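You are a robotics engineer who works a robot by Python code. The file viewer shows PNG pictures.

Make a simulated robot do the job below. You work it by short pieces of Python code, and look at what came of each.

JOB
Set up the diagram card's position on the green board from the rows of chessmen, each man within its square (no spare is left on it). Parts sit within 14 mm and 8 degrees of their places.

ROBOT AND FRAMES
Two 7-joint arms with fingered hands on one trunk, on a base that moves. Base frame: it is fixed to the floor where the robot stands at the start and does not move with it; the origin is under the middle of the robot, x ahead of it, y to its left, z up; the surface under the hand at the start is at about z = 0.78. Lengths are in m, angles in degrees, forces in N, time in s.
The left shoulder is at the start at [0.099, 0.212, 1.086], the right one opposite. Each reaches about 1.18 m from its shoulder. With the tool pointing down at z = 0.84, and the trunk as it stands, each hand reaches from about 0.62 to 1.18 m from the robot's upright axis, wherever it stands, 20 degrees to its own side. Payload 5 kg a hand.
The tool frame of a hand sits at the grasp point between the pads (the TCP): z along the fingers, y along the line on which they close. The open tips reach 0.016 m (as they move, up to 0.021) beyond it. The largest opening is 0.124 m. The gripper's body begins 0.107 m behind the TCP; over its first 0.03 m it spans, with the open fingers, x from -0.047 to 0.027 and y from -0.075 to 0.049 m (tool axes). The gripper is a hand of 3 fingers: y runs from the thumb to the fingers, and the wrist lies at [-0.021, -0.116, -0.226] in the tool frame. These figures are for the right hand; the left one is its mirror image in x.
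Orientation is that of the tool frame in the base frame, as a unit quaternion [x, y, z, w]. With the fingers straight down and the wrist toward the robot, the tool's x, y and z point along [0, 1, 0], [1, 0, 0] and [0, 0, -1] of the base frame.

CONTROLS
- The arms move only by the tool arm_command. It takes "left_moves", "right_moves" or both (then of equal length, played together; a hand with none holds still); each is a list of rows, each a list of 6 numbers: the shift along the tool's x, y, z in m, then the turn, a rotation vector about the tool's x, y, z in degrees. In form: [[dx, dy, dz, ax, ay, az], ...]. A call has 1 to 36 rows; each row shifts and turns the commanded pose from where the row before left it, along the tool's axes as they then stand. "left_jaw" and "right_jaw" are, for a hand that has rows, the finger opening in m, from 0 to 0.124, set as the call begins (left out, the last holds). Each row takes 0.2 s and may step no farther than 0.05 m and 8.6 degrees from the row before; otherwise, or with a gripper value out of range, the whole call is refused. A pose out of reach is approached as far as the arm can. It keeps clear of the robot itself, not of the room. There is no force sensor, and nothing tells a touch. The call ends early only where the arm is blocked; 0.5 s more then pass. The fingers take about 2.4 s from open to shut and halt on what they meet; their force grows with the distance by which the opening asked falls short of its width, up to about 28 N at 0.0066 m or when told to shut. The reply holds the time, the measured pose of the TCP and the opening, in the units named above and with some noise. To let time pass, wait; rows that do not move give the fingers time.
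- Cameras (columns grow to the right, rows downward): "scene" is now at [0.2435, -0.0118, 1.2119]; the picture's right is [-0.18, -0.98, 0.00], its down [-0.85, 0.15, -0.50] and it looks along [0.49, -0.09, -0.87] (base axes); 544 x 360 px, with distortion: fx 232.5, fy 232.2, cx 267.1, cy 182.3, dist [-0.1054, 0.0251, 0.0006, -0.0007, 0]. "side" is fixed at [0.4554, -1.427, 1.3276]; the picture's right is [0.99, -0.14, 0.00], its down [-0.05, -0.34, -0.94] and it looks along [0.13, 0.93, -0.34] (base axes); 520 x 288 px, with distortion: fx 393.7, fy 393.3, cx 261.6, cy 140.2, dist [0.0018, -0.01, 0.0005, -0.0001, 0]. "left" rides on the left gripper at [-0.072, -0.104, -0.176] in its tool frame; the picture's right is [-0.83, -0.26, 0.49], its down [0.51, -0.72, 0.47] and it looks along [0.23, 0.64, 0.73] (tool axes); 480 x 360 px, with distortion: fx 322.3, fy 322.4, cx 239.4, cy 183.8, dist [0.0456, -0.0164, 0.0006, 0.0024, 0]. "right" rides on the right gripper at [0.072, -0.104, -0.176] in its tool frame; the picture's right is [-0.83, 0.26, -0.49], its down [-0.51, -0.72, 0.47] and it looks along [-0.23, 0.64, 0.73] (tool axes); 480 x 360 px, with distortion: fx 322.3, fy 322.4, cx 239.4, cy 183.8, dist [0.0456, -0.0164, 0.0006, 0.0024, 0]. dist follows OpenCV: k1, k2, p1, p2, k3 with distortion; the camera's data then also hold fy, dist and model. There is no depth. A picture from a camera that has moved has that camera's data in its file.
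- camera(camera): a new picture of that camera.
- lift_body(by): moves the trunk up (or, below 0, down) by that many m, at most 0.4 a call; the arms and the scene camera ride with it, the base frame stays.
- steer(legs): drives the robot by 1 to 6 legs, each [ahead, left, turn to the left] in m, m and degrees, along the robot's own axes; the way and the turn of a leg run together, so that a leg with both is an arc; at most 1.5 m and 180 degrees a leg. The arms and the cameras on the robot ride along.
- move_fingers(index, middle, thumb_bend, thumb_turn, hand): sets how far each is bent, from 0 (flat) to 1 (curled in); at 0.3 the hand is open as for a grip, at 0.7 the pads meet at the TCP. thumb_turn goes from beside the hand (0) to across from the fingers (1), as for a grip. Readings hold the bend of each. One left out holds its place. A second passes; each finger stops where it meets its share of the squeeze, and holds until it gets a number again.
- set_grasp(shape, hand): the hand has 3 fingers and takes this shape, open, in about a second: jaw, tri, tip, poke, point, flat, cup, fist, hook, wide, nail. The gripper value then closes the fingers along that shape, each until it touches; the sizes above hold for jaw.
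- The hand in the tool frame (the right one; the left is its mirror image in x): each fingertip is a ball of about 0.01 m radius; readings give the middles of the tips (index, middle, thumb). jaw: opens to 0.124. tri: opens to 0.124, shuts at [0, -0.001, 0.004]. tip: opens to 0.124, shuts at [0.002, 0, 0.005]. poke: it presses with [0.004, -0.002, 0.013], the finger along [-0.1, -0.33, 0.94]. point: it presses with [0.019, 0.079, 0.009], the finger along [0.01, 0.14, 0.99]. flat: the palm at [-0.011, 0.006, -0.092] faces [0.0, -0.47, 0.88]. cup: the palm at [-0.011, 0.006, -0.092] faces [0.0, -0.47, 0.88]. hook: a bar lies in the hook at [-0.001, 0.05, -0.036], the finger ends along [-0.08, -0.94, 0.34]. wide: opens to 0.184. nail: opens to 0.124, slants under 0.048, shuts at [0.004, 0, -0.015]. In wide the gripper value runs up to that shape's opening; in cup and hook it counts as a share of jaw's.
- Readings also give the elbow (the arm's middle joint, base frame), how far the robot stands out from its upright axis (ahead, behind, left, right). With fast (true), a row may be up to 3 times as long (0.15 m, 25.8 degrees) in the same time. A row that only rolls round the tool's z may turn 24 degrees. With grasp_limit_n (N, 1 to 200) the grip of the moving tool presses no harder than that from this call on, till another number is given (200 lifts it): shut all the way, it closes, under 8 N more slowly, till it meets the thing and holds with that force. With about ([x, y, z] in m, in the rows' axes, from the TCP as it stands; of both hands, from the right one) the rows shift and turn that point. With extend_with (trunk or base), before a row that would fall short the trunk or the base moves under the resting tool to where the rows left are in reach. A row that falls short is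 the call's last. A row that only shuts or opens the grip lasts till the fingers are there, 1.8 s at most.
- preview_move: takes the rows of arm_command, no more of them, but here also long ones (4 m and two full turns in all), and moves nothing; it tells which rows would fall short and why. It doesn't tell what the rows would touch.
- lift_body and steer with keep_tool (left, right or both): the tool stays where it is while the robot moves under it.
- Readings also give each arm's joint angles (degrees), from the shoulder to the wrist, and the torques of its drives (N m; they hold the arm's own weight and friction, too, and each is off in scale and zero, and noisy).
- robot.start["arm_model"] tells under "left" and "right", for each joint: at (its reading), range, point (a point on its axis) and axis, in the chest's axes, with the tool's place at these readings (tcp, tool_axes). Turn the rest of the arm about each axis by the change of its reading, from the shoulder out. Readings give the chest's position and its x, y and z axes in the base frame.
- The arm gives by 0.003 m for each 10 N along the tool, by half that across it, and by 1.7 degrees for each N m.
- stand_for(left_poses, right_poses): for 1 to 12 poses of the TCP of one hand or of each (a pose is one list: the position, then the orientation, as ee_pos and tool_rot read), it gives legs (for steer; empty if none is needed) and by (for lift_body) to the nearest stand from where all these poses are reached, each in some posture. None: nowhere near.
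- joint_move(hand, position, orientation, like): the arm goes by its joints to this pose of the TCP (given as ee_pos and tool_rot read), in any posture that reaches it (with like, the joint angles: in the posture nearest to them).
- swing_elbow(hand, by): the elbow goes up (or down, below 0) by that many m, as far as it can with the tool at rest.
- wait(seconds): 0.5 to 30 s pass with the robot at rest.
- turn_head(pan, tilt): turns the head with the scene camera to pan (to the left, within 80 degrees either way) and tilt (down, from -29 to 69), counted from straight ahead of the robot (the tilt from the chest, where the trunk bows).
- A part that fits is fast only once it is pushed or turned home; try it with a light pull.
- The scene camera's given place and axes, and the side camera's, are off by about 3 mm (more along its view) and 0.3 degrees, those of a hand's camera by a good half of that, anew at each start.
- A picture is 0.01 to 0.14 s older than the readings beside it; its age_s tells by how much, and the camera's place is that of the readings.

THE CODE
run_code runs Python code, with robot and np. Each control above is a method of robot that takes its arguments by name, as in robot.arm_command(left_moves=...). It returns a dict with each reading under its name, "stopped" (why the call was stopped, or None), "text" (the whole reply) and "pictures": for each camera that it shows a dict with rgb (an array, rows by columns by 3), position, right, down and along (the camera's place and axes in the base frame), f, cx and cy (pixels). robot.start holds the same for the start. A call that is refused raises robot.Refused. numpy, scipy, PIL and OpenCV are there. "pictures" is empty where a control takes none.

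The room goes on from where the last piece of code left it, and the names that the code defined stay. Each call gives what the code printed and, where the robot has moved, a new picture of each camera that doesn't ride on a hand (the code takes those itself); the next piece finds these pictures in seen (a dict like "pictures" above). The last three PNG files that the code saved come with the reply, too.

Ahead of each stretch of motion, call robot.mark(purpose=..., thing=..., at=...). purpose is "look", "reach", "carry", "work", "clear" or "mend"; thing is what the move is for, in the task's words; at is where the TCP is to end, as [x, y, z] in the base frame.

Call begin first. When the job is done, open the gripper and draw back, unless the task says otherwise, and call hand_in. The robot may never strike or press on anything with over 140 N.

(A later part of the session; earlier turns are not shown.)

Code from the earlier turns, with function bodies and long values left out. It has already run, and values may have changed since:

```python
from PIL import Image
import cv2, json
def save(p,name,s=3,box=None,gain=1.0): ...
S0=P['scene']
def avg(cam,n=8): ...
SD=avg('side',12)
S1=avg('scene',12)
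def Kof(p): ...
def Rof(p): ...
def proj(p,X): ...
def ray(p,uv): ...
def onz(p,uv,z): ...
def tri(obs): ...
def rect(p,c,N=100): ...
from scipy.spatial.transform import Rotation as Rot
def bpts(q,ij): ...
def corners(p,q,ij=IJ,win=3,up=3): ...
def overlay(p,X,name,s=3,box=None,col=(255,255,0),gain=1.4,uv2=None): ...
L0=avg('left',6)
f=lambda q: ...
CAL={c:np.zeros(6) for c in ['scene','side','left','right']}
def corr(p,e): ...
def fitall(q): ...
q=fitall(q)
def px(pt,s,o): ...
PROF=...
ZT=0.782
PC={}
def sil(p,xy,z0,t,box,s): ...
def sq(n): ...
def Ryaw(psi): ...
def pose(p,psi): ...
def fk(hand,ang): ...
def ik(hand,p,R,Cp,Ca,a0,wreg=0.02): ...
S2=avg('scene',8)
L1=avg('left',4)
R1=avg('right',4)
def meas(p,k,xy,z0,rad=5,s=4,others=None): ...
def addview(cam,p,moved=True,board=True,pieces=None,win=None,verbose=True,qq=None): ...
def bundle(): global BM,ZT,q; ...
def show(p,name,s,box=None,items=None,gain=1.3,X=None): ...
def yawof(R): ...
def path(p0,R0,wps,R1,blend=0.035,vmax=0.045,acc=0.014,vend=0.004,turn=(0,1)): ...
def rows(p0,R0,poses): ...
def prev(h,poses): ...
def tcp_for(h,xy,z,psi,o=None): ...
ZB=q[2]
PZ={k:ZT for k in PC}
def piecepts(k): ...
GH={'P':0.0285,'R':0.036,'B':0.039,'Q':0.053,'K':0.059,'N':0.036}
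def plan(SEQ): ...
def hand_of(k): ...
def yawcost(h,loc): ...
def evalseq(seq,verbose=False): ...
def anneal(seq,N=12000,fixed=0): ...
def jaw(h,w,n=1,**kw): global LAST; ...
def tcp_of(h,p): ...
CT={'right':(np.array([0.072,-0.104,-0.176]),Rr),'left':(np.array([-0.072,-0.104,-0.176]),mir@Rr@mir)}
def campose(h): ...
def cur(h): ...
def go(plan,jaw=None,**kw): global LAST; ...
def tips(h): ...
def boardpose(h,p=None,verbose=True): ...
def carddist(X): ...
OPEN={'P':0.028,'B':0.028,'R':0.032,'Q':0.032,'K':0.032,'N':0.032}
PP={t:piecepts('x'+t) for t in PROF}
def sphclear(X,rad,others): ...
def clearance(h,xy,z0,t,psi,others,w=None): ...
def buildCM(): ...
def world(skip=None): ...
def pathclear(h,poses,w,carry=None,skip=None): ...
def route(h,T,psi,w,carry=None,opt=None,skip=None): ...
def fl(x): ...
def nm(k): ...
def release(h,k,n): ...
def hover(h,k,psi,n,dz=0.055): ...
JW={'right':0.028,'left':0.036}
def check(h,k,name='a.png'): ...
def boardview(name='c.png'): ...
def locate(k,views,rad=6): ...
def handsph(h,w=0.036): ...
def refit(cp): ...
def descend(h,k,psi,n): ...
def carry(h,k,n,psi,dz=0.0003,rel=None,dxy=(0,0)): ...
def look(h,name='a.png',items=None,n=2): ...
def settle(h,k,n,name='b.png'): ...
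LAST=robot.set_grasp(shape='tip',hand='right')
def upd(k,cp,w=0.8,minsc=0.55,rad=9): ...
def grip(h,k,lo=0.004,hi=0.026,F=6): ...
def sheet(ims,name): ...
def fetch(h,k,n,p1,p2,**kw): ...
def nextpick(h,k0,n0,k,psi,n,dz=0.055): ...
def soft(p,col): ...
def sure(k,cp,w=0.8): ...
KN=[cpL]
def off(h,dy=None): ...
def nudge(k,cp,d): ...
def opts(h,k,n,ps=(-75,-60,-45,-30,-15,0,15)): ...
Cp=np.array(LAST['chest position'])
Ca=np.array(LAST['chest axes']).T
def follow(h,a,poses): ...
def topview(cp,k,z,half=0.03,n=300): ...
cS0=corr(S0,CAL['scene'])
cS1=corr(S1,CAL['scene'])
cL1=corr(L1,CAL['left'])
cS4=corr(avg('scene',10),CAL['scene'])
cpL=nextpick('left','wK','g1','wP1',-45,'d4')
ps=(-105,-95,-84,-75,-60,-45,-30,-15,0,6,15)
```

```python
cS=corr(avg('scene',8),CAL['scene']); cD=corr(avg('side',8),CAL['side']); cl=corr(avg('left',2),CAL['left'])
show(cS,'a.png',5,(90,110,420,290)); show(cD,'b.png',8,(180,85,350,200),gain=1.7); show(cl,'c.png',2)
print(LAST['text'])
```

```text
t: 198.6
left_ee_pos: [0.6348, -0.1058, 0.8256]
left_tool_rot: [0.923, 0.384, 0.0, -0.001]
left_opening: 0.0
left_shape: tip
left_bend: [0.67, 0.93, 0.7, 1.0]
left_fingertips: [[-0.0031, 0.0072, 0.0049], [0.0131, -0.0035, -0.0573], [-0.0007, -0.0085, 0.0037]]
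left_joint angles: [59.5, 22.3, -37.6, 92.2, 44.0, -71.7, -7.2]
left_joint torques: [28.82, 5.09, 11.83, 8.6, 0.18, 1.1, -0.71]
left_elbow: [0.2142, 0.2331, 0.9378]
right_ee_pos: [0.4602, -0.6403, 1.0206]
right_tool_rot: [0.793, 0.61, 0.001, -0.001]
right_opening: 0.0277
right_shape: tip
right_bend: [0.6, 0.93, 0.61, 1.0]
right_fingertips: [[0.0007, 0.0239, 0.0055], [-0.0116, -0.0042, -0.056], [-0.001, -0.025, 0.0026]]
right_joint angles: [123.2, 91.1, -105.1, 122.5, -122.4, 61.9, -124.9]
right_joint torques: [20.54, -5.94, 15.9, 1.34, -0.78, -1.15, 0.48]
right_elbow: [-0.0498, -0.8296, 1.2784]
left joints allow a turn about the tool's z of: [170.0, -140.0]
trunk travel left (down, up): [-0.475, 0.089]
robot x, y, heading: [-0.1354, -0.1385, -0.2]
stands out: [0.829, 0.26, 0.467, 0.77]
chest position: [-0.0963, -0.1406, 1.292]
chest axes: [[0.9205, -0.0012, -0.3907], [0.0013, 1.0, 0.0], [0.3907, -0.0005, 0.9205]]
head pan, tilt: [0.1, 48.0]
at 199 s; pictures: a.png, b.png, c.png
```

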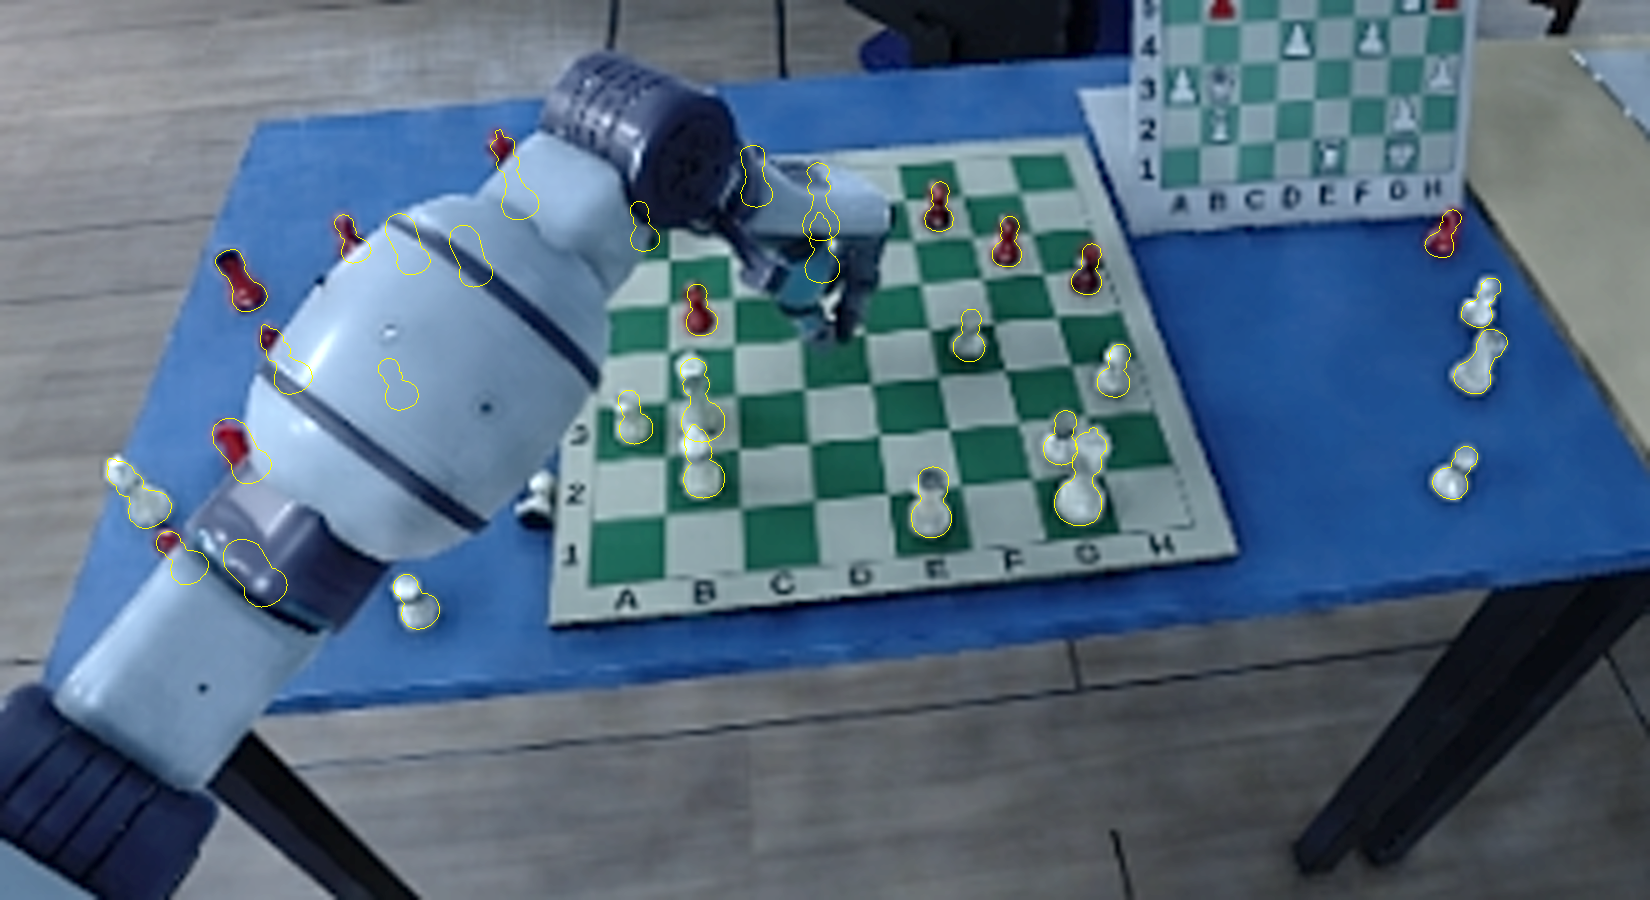

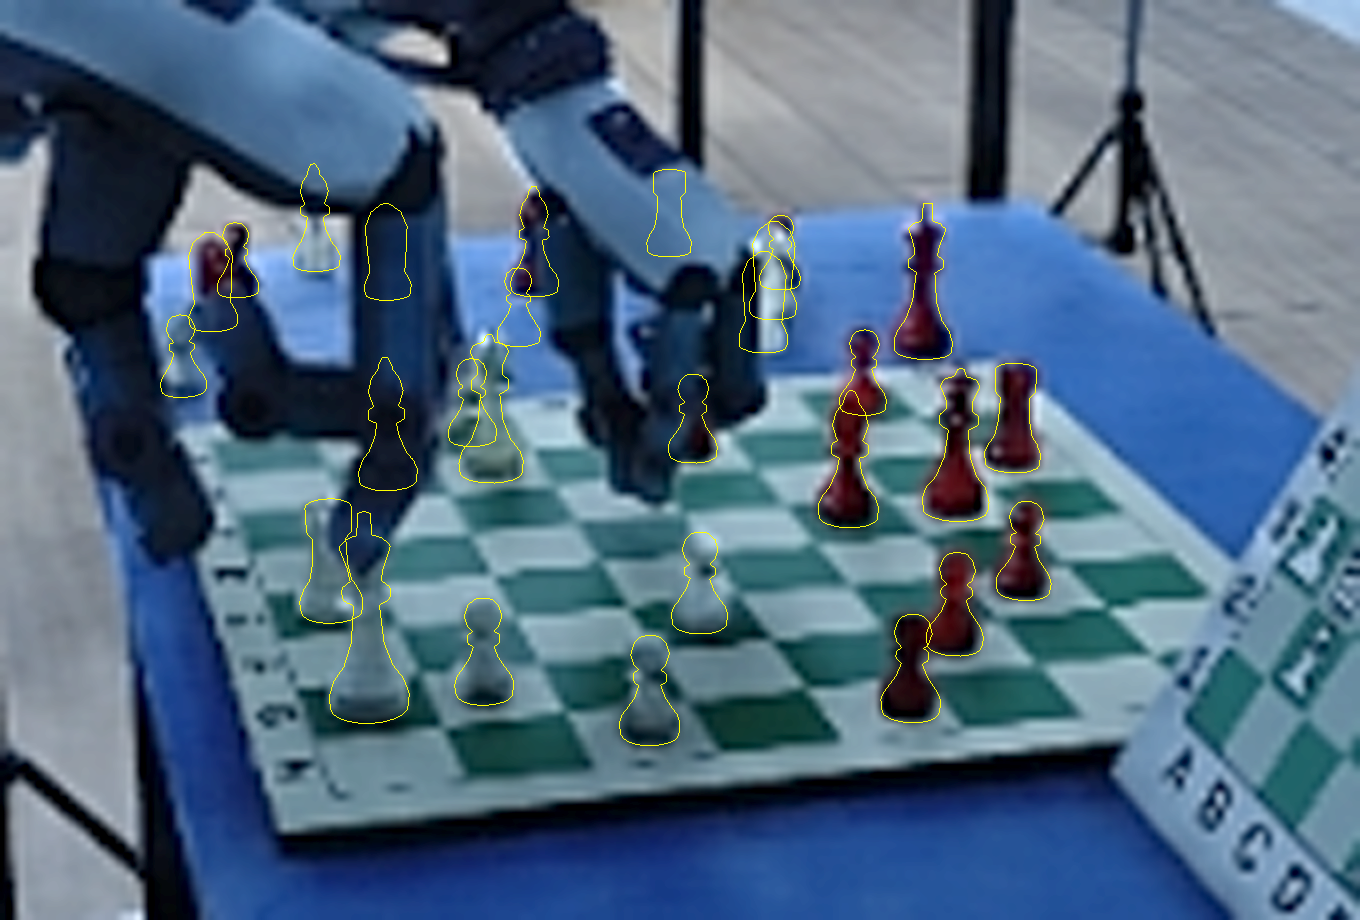

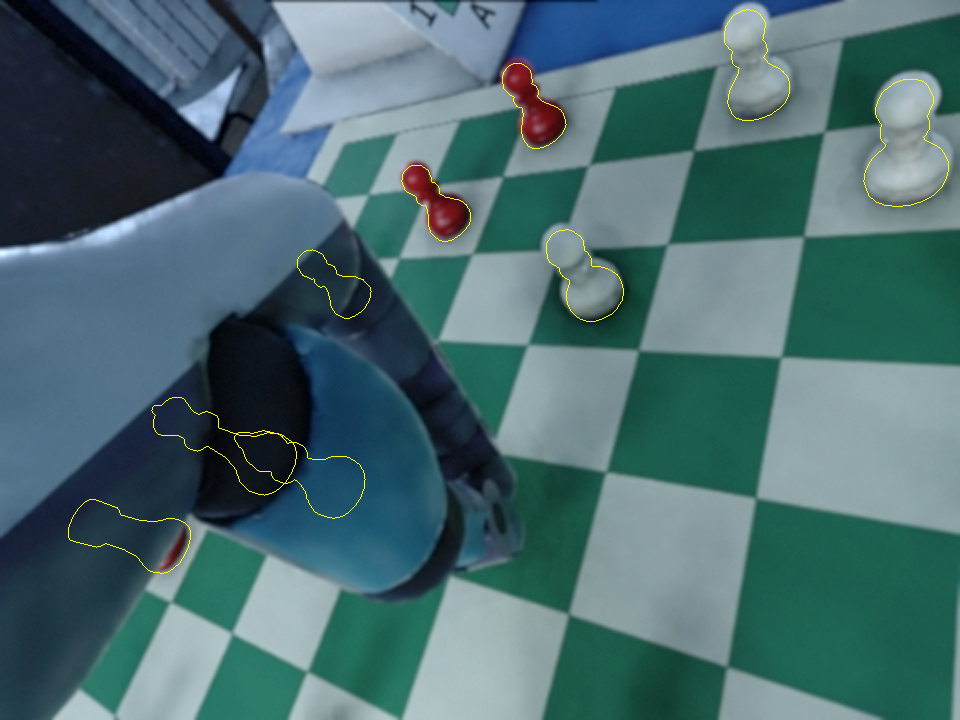

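```python
save(cS,'a.png',24,(178,192,218,228),gain=1.5)
u_head=px((541,484),5,(90,110)); u_base=px((534,515),5,(90,110))
print(onz(cS,u_head,ZT+0.0075),onz(cS,u_base,ZT+0.012))
print('board edge',bpts(q,[[-0.5,1],[-0.5,2]]), onz(cS,px((551,625),5,(90,110)),ZB), bpts(q,[[-0.5,-0.5]]))
p=cpL; tp,Rt=tcp_of('left',corr(p,-CAL['left']))
ft=np.array([[-0.0019,0.0240,0.005],[0,-0.025,0.003]])
def toolcam(h):
    t,R=CT[h]; d=dict(L0 if h=='left' else R1); d['position']=t.copy(); d['right'],d['down'],d['along']=R; return corr(d,CAL[h])
tc=toolcam('left'); tc['rgb']=cpL['rgb']
ang=np.linspace(0,2*np.pi,40); dv=ft[0]-tc['position']; dv/=np.linalg.norm(dv); e1=np.cross(dv,[0,0,1.]); e1/=np.linalg.norm(e1); e2=np.cross(dv,e1)
ring=ft[0]+0.0095*(np.cos(ang)[:,None]*e1+np.sin(ang)[:,None]*e2)
overlay(tc,np.r_[ring,ft],'b.png',10,(200,190,300,320),gain=1.8)
```

```text
[[0.52429904 0.09525364 0.78781946]] [[0.49528494 0.09361938 0.79231946]]
board edge [[0.48762946 0.07712791 0.79165788]
 [0.53736658 0.08258356 0.79165788]] [[0.41213967 0.06728457 0.79165788]] [[0.41302378 0.06894442 0.79165788]]
at 199 s; pictures: a.png, b.png
```

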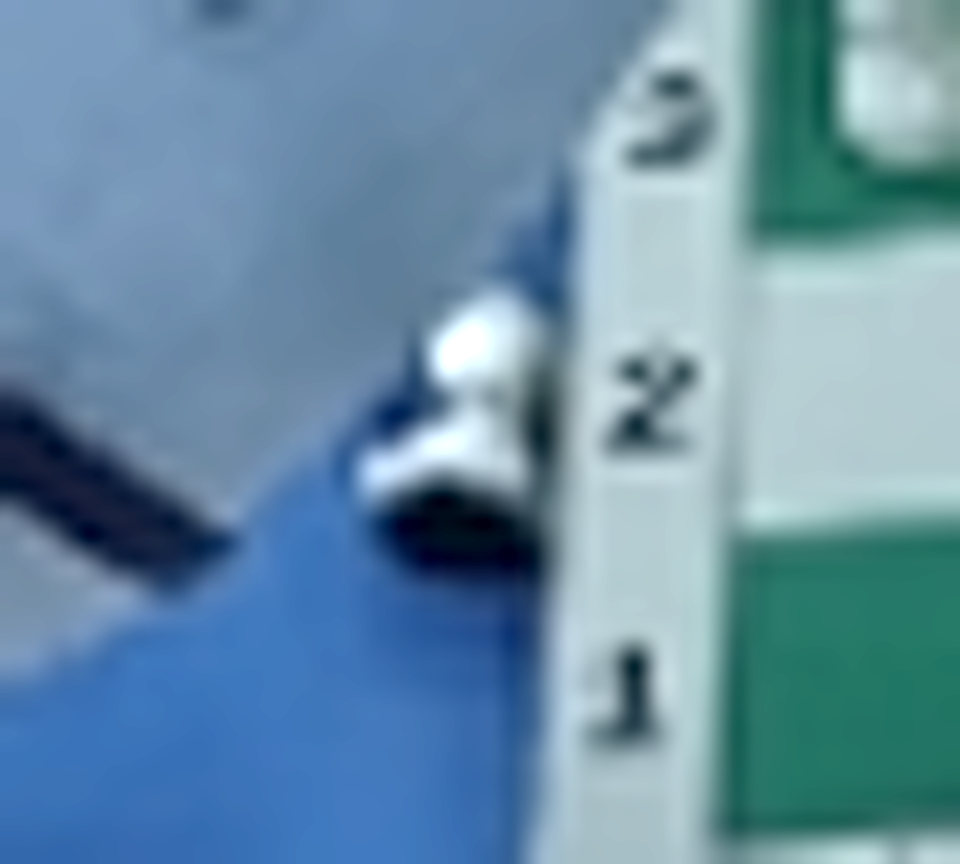

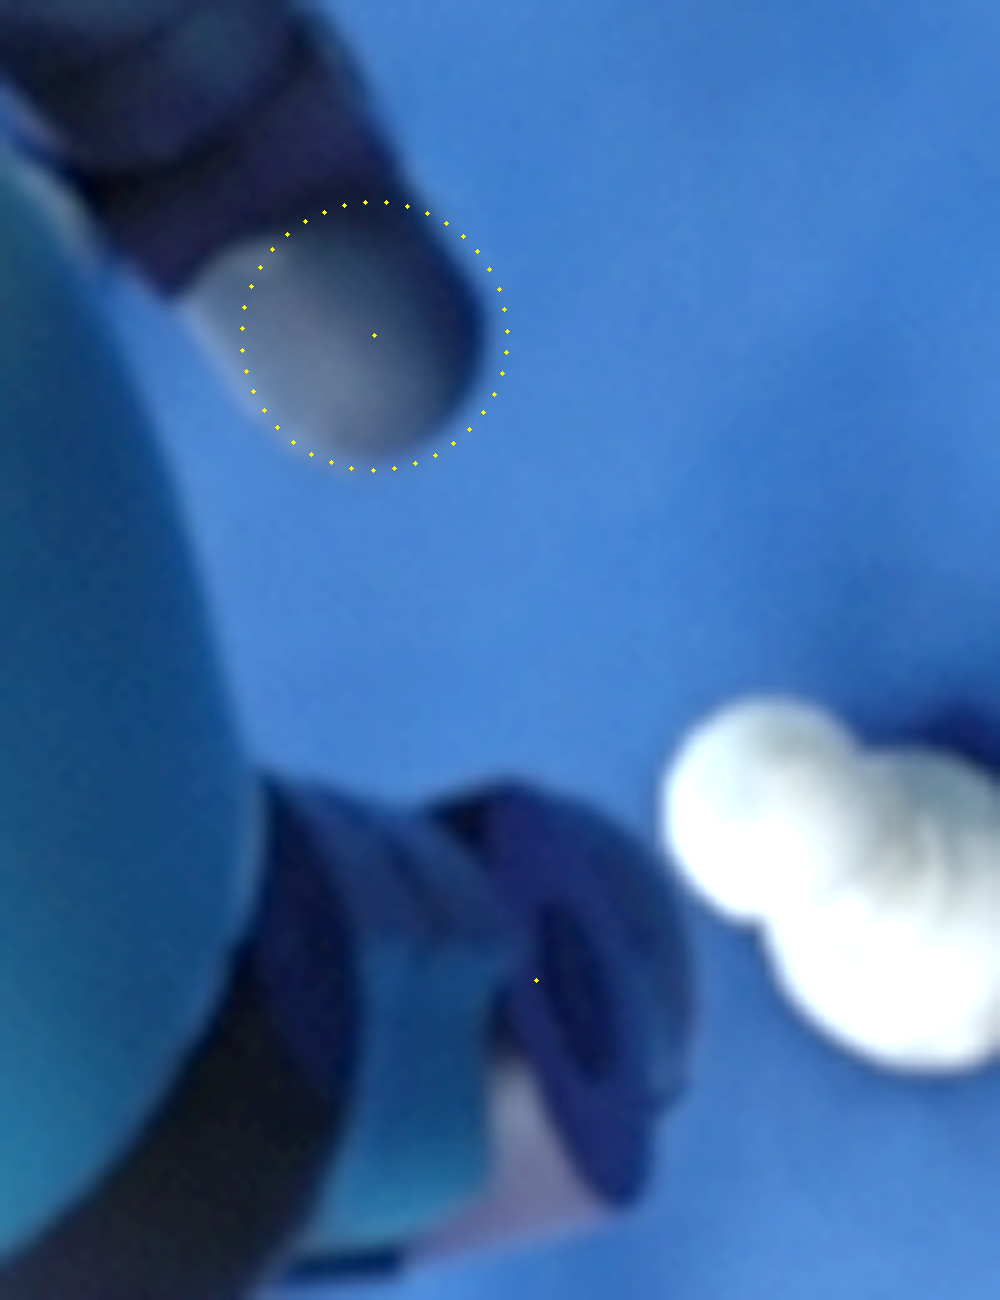

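```python
def Rty(psi,tau): return Ryaw(psi)@Rot.from_euler('y',tau,degrees=True).as_matrix()
def bodysph(h,w):
    sx=1 if h=='right' else -1; S=list(handsph(h,w))
    for t in np.linspace(0,1,4):
        S.append([*(np.array([0,-0.045,-0.065])*(1-t)+t*np.array([sx*0.005,-0.04,-0.11])),0.022])
        S.append([*(np.array([-sx*0.007,0.025,-0.11])*(1-t)+t*np.array([-sx*0.012,-0.065,-0.16])),0.037])
    S.append([-sx*0.021,-0.116,-0.226,0.07]); S.append([-sx*0.018,-0.085,-0.185,0.045]); S.append([sx*0.072,-0.104,-0.176,0.032]); S.append([sx*0.04,-0.1,-0.18,0.025])
    return np.array(S)
def allclear(X,rad,others):
    best=(1,None)
    for k,(c,zz) in others.items():
        hs,rr=PP[k[1]]; dh=np.maximum(np.linalg.norm(X[:,:2]-c,axis=1)[:,None]-rr,0); dz=np.maximum(X[:,2:3]-(zz+hs),0)
        D=(np.hypot(dh,dz)-rad[:,None]).min(1)
        if D.min()<best[0]: best=(D.min(),k,int(D.argmin()))
    return best
def armsph(e,w):
    ts=np.linspace(0,1,9); return np.array([[*(e*(1-t)+w*t),0.09 if 0.45<t<0.85 else 0.075] for t in ts])
def evalpose(h,p,R,a0,w=0.028,skip='wP1'):
    a,e,m,el=ik(h,p,R,Cp,Ca,a0); pts=fk(h,a)[2]@Ca.T+Cp
    S=bodysph(h,w); X=p+S[:,:3]@R.T; A=armsph(pts[3],pts[5])
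    c1=allclear(X,S[:,3],world(skip)); c2=allclear(A[:,:3],A[:,3],world(skip))
    low=(X[:,2]-S[:,3])[[i for i in range(len(S)) if S[i,2]<-0.012]].min()
    return f'e{e:.2f} m{m:.0f} {a.round(0)} hand {c1[0]*1000:.0f} {c1[1]} arm {c2[0]*1000:.0f} {c2[1]} low {low:.3f} elb {el.round(2)}'
a0=np.array(LAST['left_joint angles'])
for tau in [-48,45]:
  for psi in [-90,-70,-50,-30,-10]:
    print('pick',psi,tau,evalpose('left',np.array([0.58,0.19,ZT+0.013]),Rty(psi,tau),a0))
for tau in [50,-50]:
  for psi in [-90,-70,-50,-30,-10,10]:
    print('d4',psi,tau,evalpose('left',sq('d4')+[0,0,0.022],Rty(psi,tau),a0))
```

```text
pick -90 -48 e1.37 m0 [  89.   19.  -69.    9.  106. -115.  -82.] hand 29 wN2 arm 44 wN1 low 0.788 elb [0.35 0.19 1.11]
pick -70 -48 e0.01 m12 [  84.   30.  -69.   25.  122. -103.  -63.] hand 31 rR1 arm 25 rR1 low 0.788 elb [0.31 0.28 1.09]
pick -50 -48 e0.00 m27 [ 70.  40. -47.  48. 116. -88. -42.] hand 10 rB1 arm 30 wB2 low 0.788 elb [0.22 0.36 1.04]
pick -30 -48 e0.00 m40 [ 53.  42. -24.  66. 105. -75. -23.] hand 6 rB1 arm 21 wB2 low 0.788 elb [0.13 0.38 0.98]
pick -10 -48 e0.00 m53 [ 38.  39.  -9.  81.  91. -62.  -5.] hand 7 rB1 arm 13 wB2 low 0.788 elb [0.05 0.37 0.94]
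pick -90 45 e0.00 m44 [  33.   50.  -20.  100.   83.  -44. -100.] hand 19 rN2 arm 63 rN2 low 0.787 elb [0.01 0.43 0.98]
pick -70 45 e0.00 m37 [ 31.  50. -22. 107.  48. -37. -58.] hand 42 rN2 arm 64 rN2 low 0.787 elb [-0.    0.43  0.97]
pick -50 45 e0.00 m33 [ 32.  46. -26. 111.  16. -47. -22.] hand 31 wP3 arm 77 wP3 low 0.787 elb [0.01 0.4  0.95]
pick -30 45 e0.00 m33 [ 35.  37. -27. 111.  -3. -64.  -5.] hand 49 wP2 arm 76 wP3 low 0.787 elb [0.03 0.35 0.91]
pick -10 45 e0.00 m34 [ 40.  31. -31. 106. -15. -81.   8.] hand 53 wP2 arm 61 wP3 low 0.787 elb [0.07 0.31 0.89]
d4 -90 50 e0.00 m43 [ 57.  35. -53. 101.  40. -36. -55.] hand 20 wQ arm 58 wB1 low 0.806 elb [0.17 0.33 0.96]
d4 -70 50 e0.00 m40 [ 56.  31. -55. 104.   9. -48. -21.] hand 26 wP4 arm 73 wB1 low 0.806 elb [0.17 0.29 0.94]
d4 -50 50 e0.00 m42 [ 56.  24. -57. 102.  -8. -66.  -3.] hand 17 wP4 arm 75 wR2 low 0.806 elb [0.18 0.24 0.92]
d4 -30 50 e0.00 m33 [ 58.  16. -57.  96. -19. -82.   8.] hand 11 wP4 arm 63 wK low 0.806 elb [0.2  0.17 0.91]
d4 -10 50 e0.00 m17 [  97.   13. -107.   86.   22.  -98.   57.] hand -29 wK arm 29 wK low 0.806 elb [0.37 0.15 1.15]
d4 10 50 e0.01 m13 [ 103.    3. -117.   72.   45. -102.   71.] hand 22 wP7 arm 35 wK low 0.806 elb [0.39 0.07 1.19]
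d4 -90 -50 e2.77 m7 [  91.    1.  -66.    9.  108. -104.  -65.] hand -1 rB2 arm 63 rR2 low 0.808 elb [0.37 0.04 1.12]
d4 -70 -50 e0.00 m21 [ 85.   9. -59.  24. 113. -94. -47.] hand -10 rB2 arm 35 rP3 low 0.808 elb [0.35 0.12 1.08]
d4 -50 -50 e0.00 m39 [ 72.  21. -46.  54. 104. -76. -24.] hand -3 rB2 arm 60 rP3 low 0.808 elb [0.28 0.22 1.  ]
d4 -30 -50 e0.00 m47 [ 59.  24. -33.  72.  88. -63.  -3.] hand 17 rB2 arm 32 wP3 low 0.808 elb [0.21 0.25 0.94]
d4 -10 -50 e0.00 m48 [ 49.  25. -28.  87.  68. -50.  21.] hand 12 wQ arm 19 wP3 low 0.808 elb [0.14 0.26 0.9 ]
d4 10 -50 e0.00 m47 [ 42.  25. -28.  97.  38. -43.  55.] hand 3 wQ arm 32 wP3 low 0.808 elb [0.1  0.26 0.88]
at 199 s; pictures: none, as the robot has not moved
```

```python
PC['wK']=PC['wK']+[0.0005,-0.003]
del PC['wP1'],PZ['wP1']
mid=np.array([0.5125,0.095])
T=np.r_[mid,ZT+0.075]
robot.mark(purpose='mend',thing='fallen white pawn',at=fl(np.r_[mid,ZT+0.016]))
p0,_R=cur('left'); wps=[np.r_[p0[:2],0.905],np.r_[mid,0.905],T]; opt=dict(blend=0.035,turn=(0.15,0.85),vend=0.008)
cl,fine=pathclear('left',[(p0,_R)]+path(p0,_R,wps,Ryaw(6),**opt),0.06); print(min(cl))
assert min(cl)[0]>0.012
go({'left':(wps,6,opt)},jaw={'left':0.058}); JW['left']=0.058
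p=avg('left',3); cl_,n_=refit(corr(p,CAL['left'])); print(n_,tcp_of('left',p)[0],cur('left')[0],LAST['left_fingertips'])
save(cl_,'a.png',2,gain=1.3); u=proj(cl_,np.r_[mid,ZT+0.01])[0].astype(int); bx=(u[0]-50,u[1]-50,u[0]+50,u[1]+50); print(bx)
save(cl_,'b.png',10,bx,gain=1.3)
```

```text
(np.float64(0.03243738236578564), 'wQ')
t202.0 left n12 err [ 2.  -1.  -1.3] [-0.5 -0.6 -1.7] [-0.2 -0.  -0.1] open 0.0544 elb [0.06 0.34 0.91]
13 [0.51195712 0.0943649  0.85358205] [0.51263885 0.09469488 0.85468301] [[0.0002, 0.0376, 0.0047], [0.0129, -0.0041, -0.0573], [-0.0005, -0.04, 0.0042]]
(np.int64(226), np.int64(227), np.int64(326), np.int64(327))
at 202 s; pictures: scene, side, a.png, b.png
```

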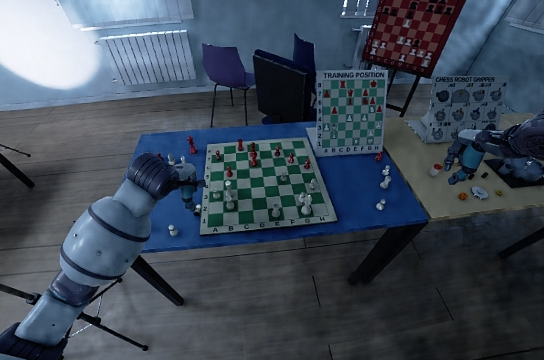

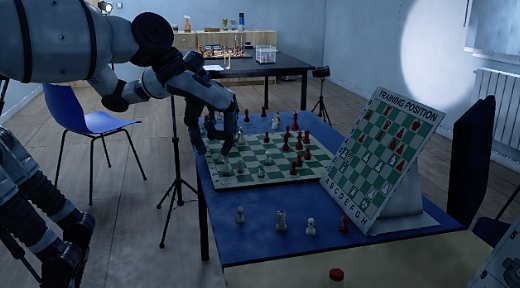

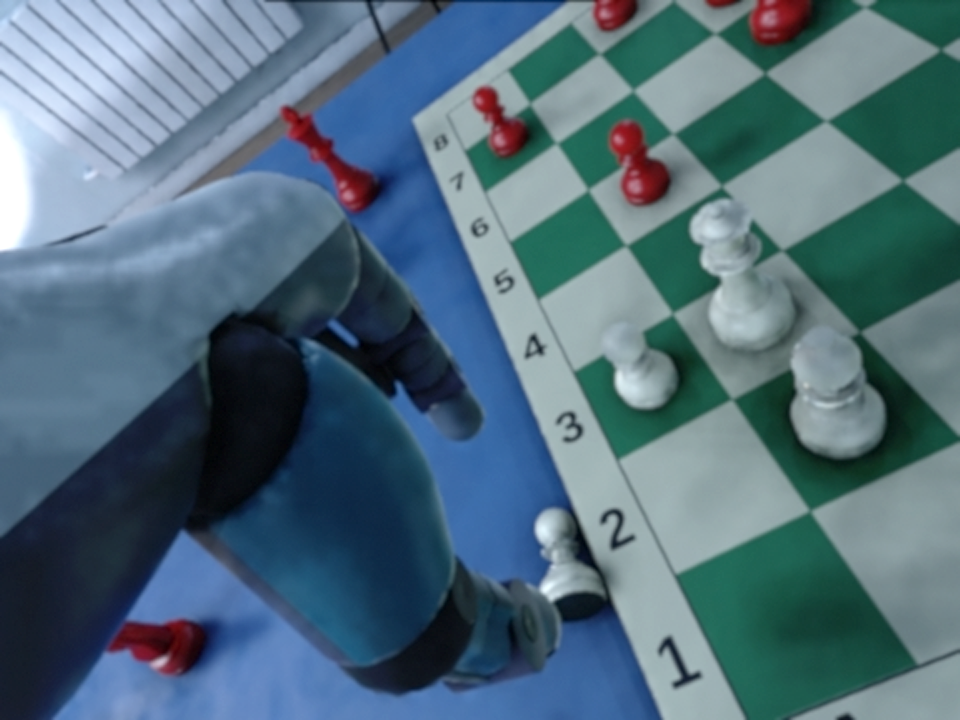

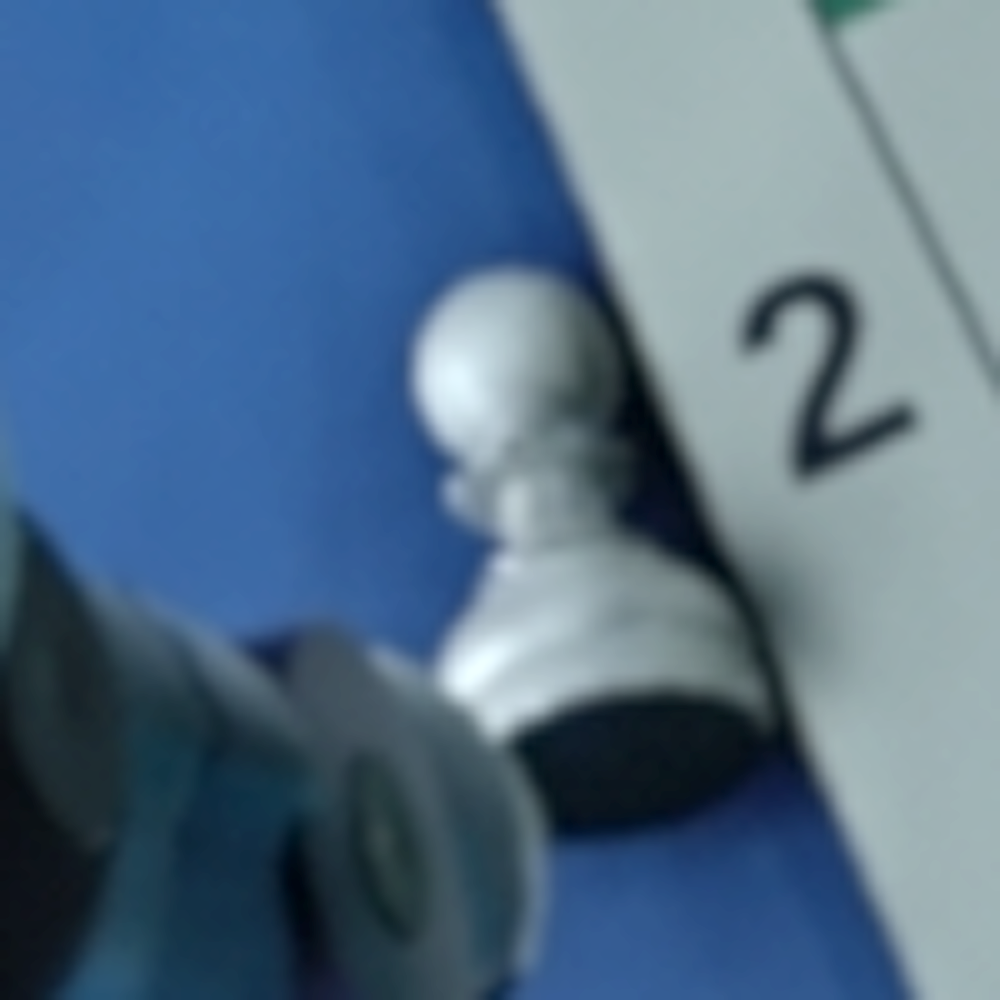

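```python
def silax(p,b,u,t,box,s):
    pr=np.array(PROF[t])/1000; a=np.linspace(0,2*np.pi,24,endpoint=False); u=u/np.linalg.norm(u)
    e1=np.cross(u,[0.3,0.5,0.81]); e1/=np.linalg.norm(e1); e2=np.cross(u,e1)
    m=np.zeros(((box[3]-box[1])*s,(box[2]-box[0])*s),np.uint8)
    X=np.array([b+h*u+r*(np.cos(a)[:,None]*e1+np.sin(a)[:,None]*e2) for h,r in pr]).reshape(-1,3)
    U=((proj(p,X)-box[:2]+0.5)*s-0.5).reshape(len(pr),24,2)
    for i in range(len(pr)-1): cv2.fillConvexPoly(m,cv2.convexHull((np.r_[U[i],U[i+1]]*16).astype(np.int32)),255,cv2.LINE_8,4)
    return m
def showax(p,b,u,s=10,half=50,X=None,gain=1.3,t='P'):
    c=proj(p,b+0.02*u)[0].astype(int); h,w=p['rgb'].shape[:2]; c=np.clip(c,half,[w-half,h-half]); box=(int(c[0]-half),int(c[1]-half),int(c[0]+half),int(c[1]+half))
    im=overlay(p,np.array(X) if X is not None else [b],None,s,box,gain=gain)
    cs,_=cv2.findContours(silax(p,b,u,t,box,s),cv2.RETR_LIST,cv2.CHAIN_APPROX_NONE); cv2.drawContours(im,cs,-1,(255,255,0),1); return im
H=onz(cl_,px((518,372),10,bx[:2]),ZT+0.0077)[0]; B=onz(cl_,px((632,765),10,bx[:2]),ZT+0.012)[0]
u=(H-B)/np.linalg.norm(H-B); print(H,B,np.linalg.norm(H-B),np.degrees(np.arctan2(u[1],u[0])))
print('edge',onz(cl_,px((495,0),10,bx[:2]),ZB),onz(cl_,px((920,1000),10,bx[:2]),ZB))
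cS=corr(avg('scene',8),CAL['scene'])
Image.fromarray(np.hstack([showax(cl_,B,u,8),showax(cS,B,u,20,20)])).save('a.png')
```

```text
[0.52437798 0.09234385 0.78801946] [0.49064635 0.09020977 0.79231946] 0.03407149614511087 3.6200831845085606
edge [[0.55510807 0.08444523 0.79165788]] [[0.46985569 0.07464256 0.79165788]]
at 202 s; pictures: a.png
```

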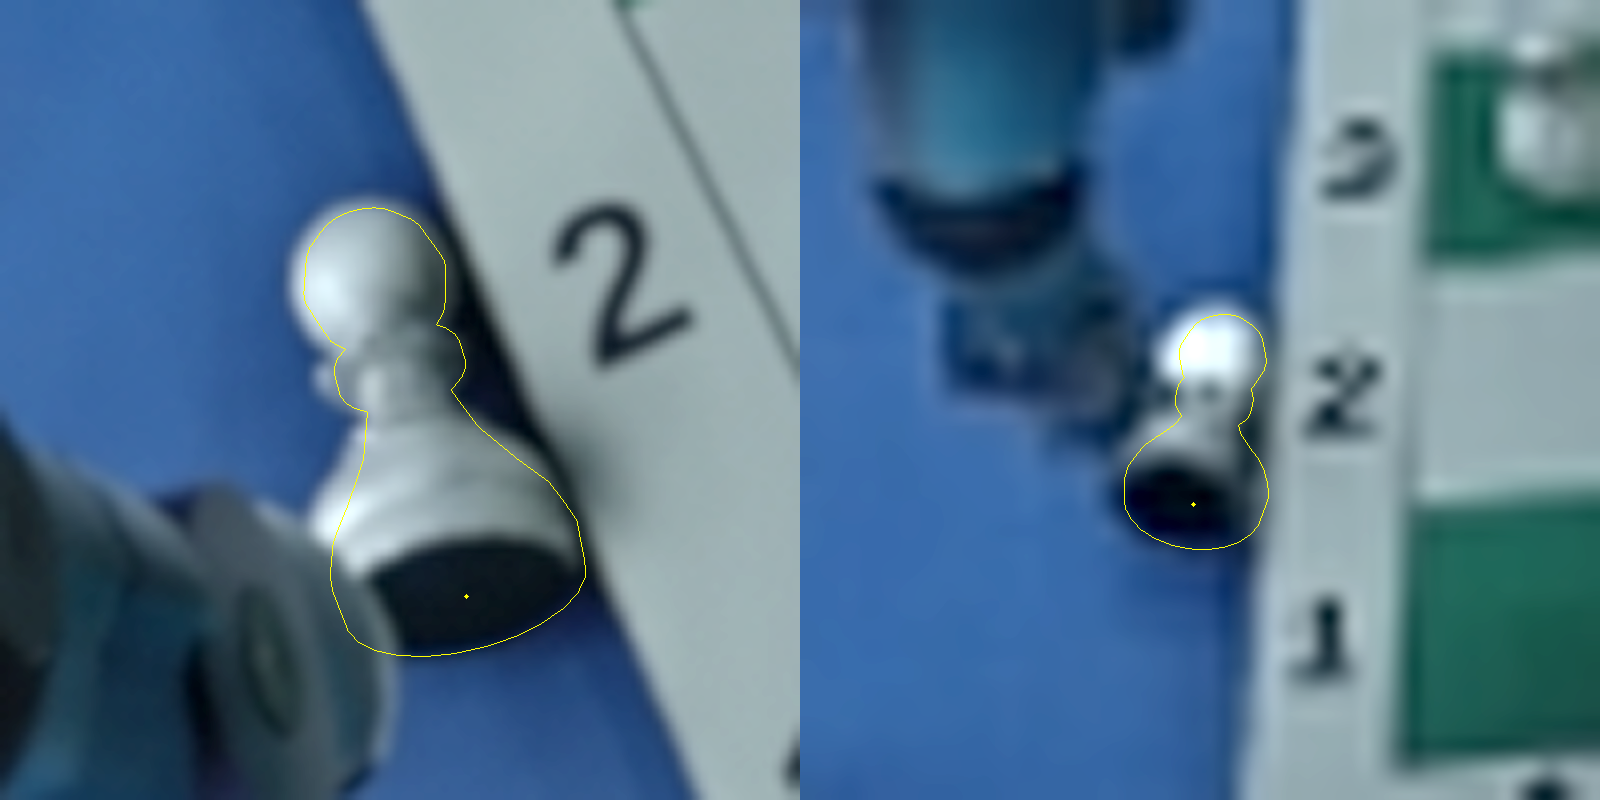

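```python
a0=np.array(LAST['left_joint angles'])
for xy in [(0.52,0.15),(0.53,0.165),(0.55,0.15),(0.55,0.17)]:
  for psi in [-75,-68]:
    print(xy,psi,evalpose('left',np.array([*xy,ZT+0.013]),Rty(psi,-47),a0))
d=np.array([np.cos(0.11),np.sin(0.11)]); nrm=np.array([-d[1],d[0]])
c=H[:2]+0.0013*nrm+d*(0.0078-0.0209)     # middle of the pawn's length
T=np.r_[c,ZT+0.016]-Ryaw(6.3)@np.array([0.0002,-0.0008,0]); print(T)
robot.mark(purpose='mend',thing='fallen white pawn',at=fl(T))
go({'left':([np.r_[T[:2],ZT+0.055],T],6.3,dict(vmax=0.02,blend=0.01,vend=0.003))})
p=avg('left',3); cl_,n_=refit(corr(p,CAL['left'])); cS=corr(avg('scene',6),CAL['scene'])
Image.fromarray(np.hstack([showax(cl_,B,u,6,66,X=tips('left'),gain=1.6),showax(cS,B,u,18,22,X=tips('left'))])).save('a.png'); print(tips('left'))
```

```text
(0.52, 0.15) -75 e0.00 m21 [ 79.  40. -71.  53. 125. -94. -54.] hand 27 rB1 arm 21 rB1 low 0.788 elb [0.25 0.36 1.08]
(0.52, 0.15) -68 e0.00 m24 [ 74.  42. -62.  57. 122. -91. -48.] hand 22 rB1 arm 17 rB1 low 0.788 elb [0.22 0.37 1.06]
(0.53, 0.165) -75 e0.00 m19 [ 80.  39. -72.  48. 125. -96. -57.] hand 27 rB1 arm 26 rB1 low 0.788 elb [0.26 0.35 1.08]
(0.53, 0.165) -68 e0.00 m23 [ 76.  42. -64.  53. 123. -92. -51.] hand 21 rB1 arm 22 rB1 low 0.788 elb [0.23 0.37 1.07]
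(0.55, 0.15) -75 e0.00 m18 [ 82.  35. -72.  43. 125. -97. -57.] hand 41 rB1 arm 34 rB1 low 0.788 elb [0.28 0.32 1.08]
(0.55, 0.15) -68 e0.00 m22 [ 77.  38. -64.  48. 122. -93. -51.] hand 29 rB1 arm 26 rB1 low 0.788 elb [0.25 0.34 1.07]
(0.55, 0.17) -75 e0.00 m16 [ 82.  36. -73.  41. 125. -99. -59.] hand 34 rB1 arm 36 rB1 low 0.788 elb [0.28 0.32 1.09]
(0.55, 0.17) -68 e0.00 m20 [ 78.  39. -65.  46. 123. -95. -53.] hand 25 rB1 arm 30 rB1 low 0.788 elb [0.25 0.35 1.07]
[0.51203156 0.0920869  0.79631946]
t203.4 left n5 err [0.9 1.4 0.3] [-0.8  0.5 -0.5] [-0.2 -0.  -0.1] open 0.0544 elb [0.03 0.33 0.9 ]
[[0.54857206 0.09689365 0.79113984]
 [0.50574367 0.10507901 0.85313104]
 [0.47151018 0.08774534 0.79166371]]
at 203 s; pictures: scene, side, a.png
```

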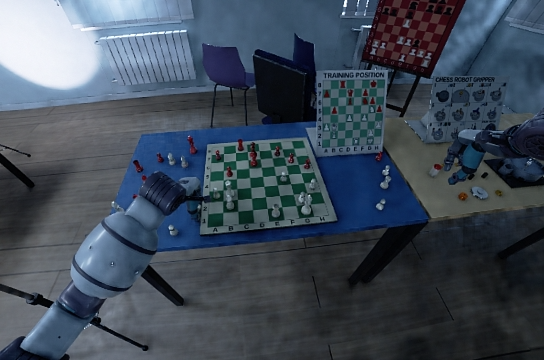

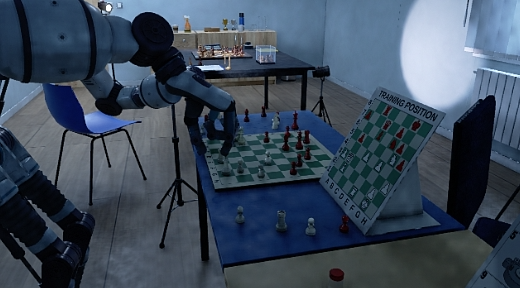

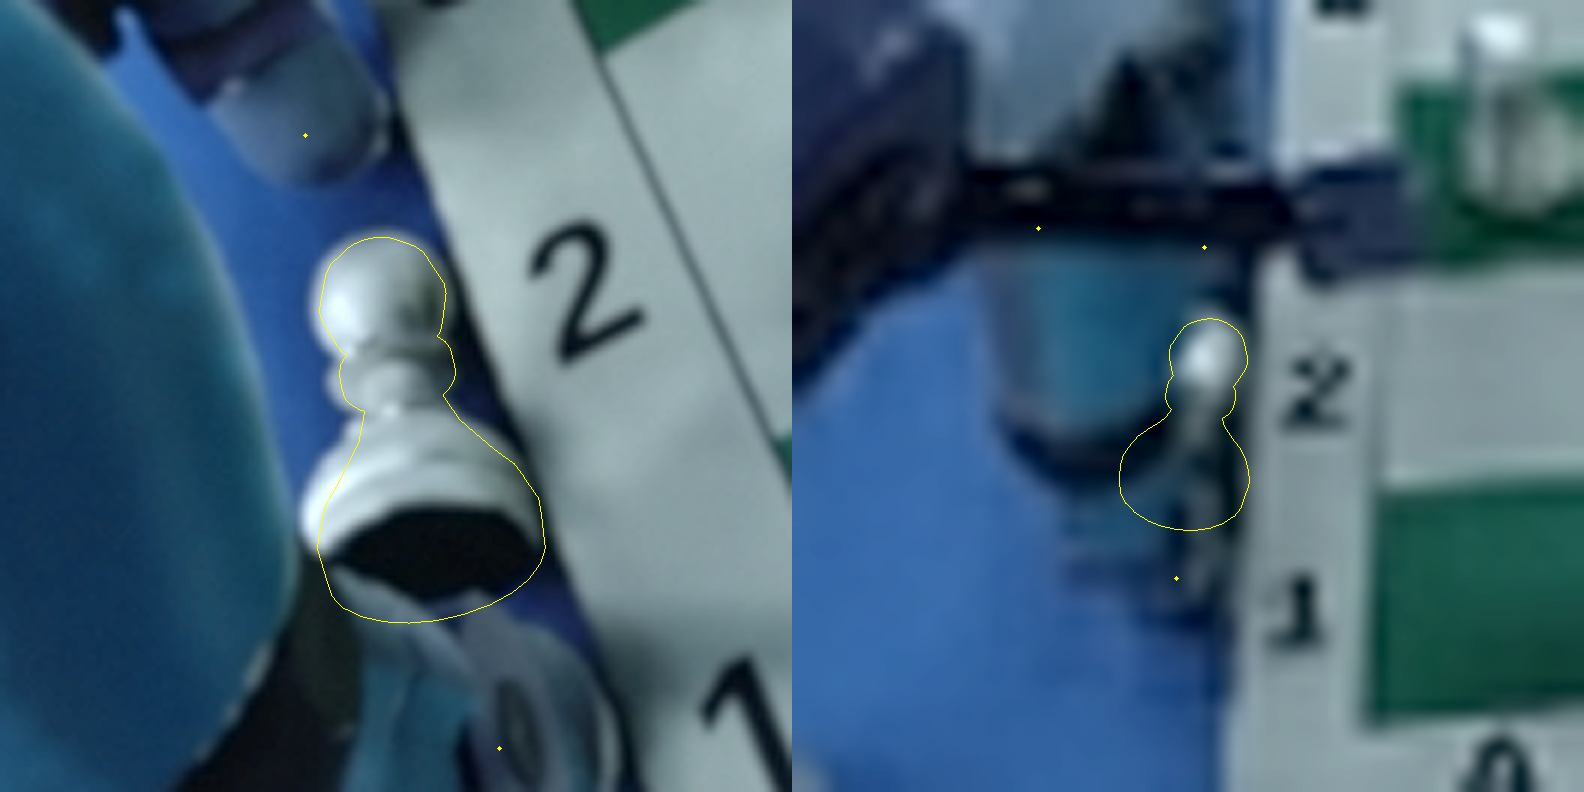

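```python
jaw('left',0.0,grasp_limit_n=3)
def lookax(b,u,name='a.png',gain=1.6,side=False):
    p=avg('left',3); cl_,n_=refit(corr(p,CAL['left'])); cS=corr(avg('side' if side else 'scene',6),CAL['side' if side else 'scene'])
    Image.fromarray(np.hstack([showax(cl_,b,u,6,66,X=tips('left'),gain=gain),showax(cS,b,u,18,22,X=tips('left'),gain=1.8 if side else 1.3)])).save(name); return cl_,cS
cl_,cS=lookax(B,u)
```

```text
t204.7 left jaw 0.036 [[-0.0007, 0.0269, 0.0047], [0.0131, -0.0048, -0.0616], [0.0004, -0.0321, 0.003]] [0.5128, 0.0936, 0.7968]
at 205 s; pictures: scene, side, a.png
```

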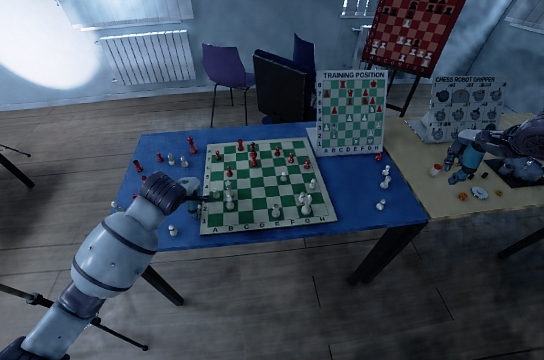

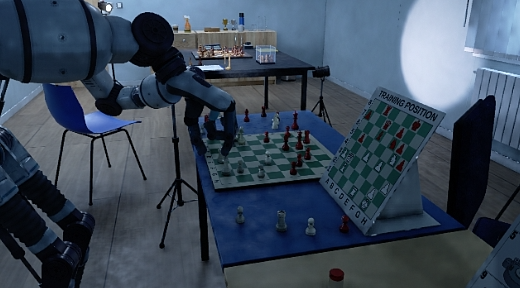

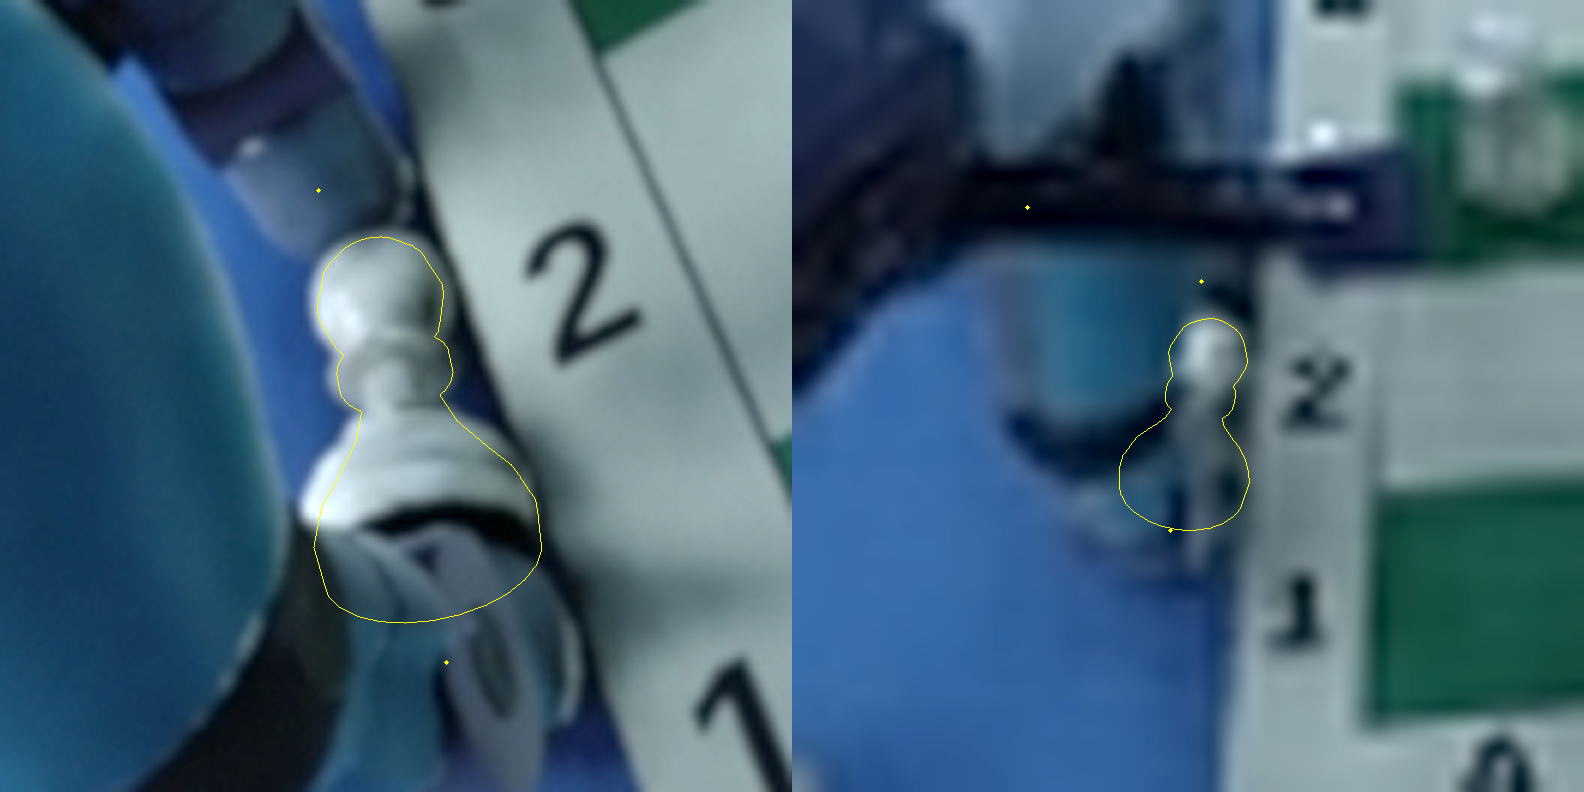

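```python
p0,R0=cur('left'); Bt=R0.T@(B-p0); ut=R0.T@u
T=np.array([0.55,0.165,p0[2]])
robot.mark(purpose='mend',thing='fallen white pawn',at=fl(T))
go({'left':([p0+[0,0.006,0.004],T+[0,-0.006,0.004],T],19,dict(vmax=0.022,acc=0.008,blend=0.01,vend=0.003,turn=(0.3,1)))})
p1,R1_=cur('left'); B=p1+R1_@Bt; u=R1_@ut; print(LAST['left_fingertips'],B,u)
cl_,cS=lookax(B,u)
```

```text
t206.4 left n7 err [ 1.5 -0.4  0.5] [-0.5 -1.4 -0. ] [-0.3  0.1 -0.2] open 0.0355 elb [0.05 0.33 0.9 ]
[[-0.0007, 0.0269, 0.0047], [0.0117, -0.0045, -0.0636], [0.0004, -0.0321, 0.003]] [0.52979531 0.15776023 0.7923991 ] [ 0.95211258  0.27814665 -0.12694907]
at 206 s; pictures: scene, side, a.png
```

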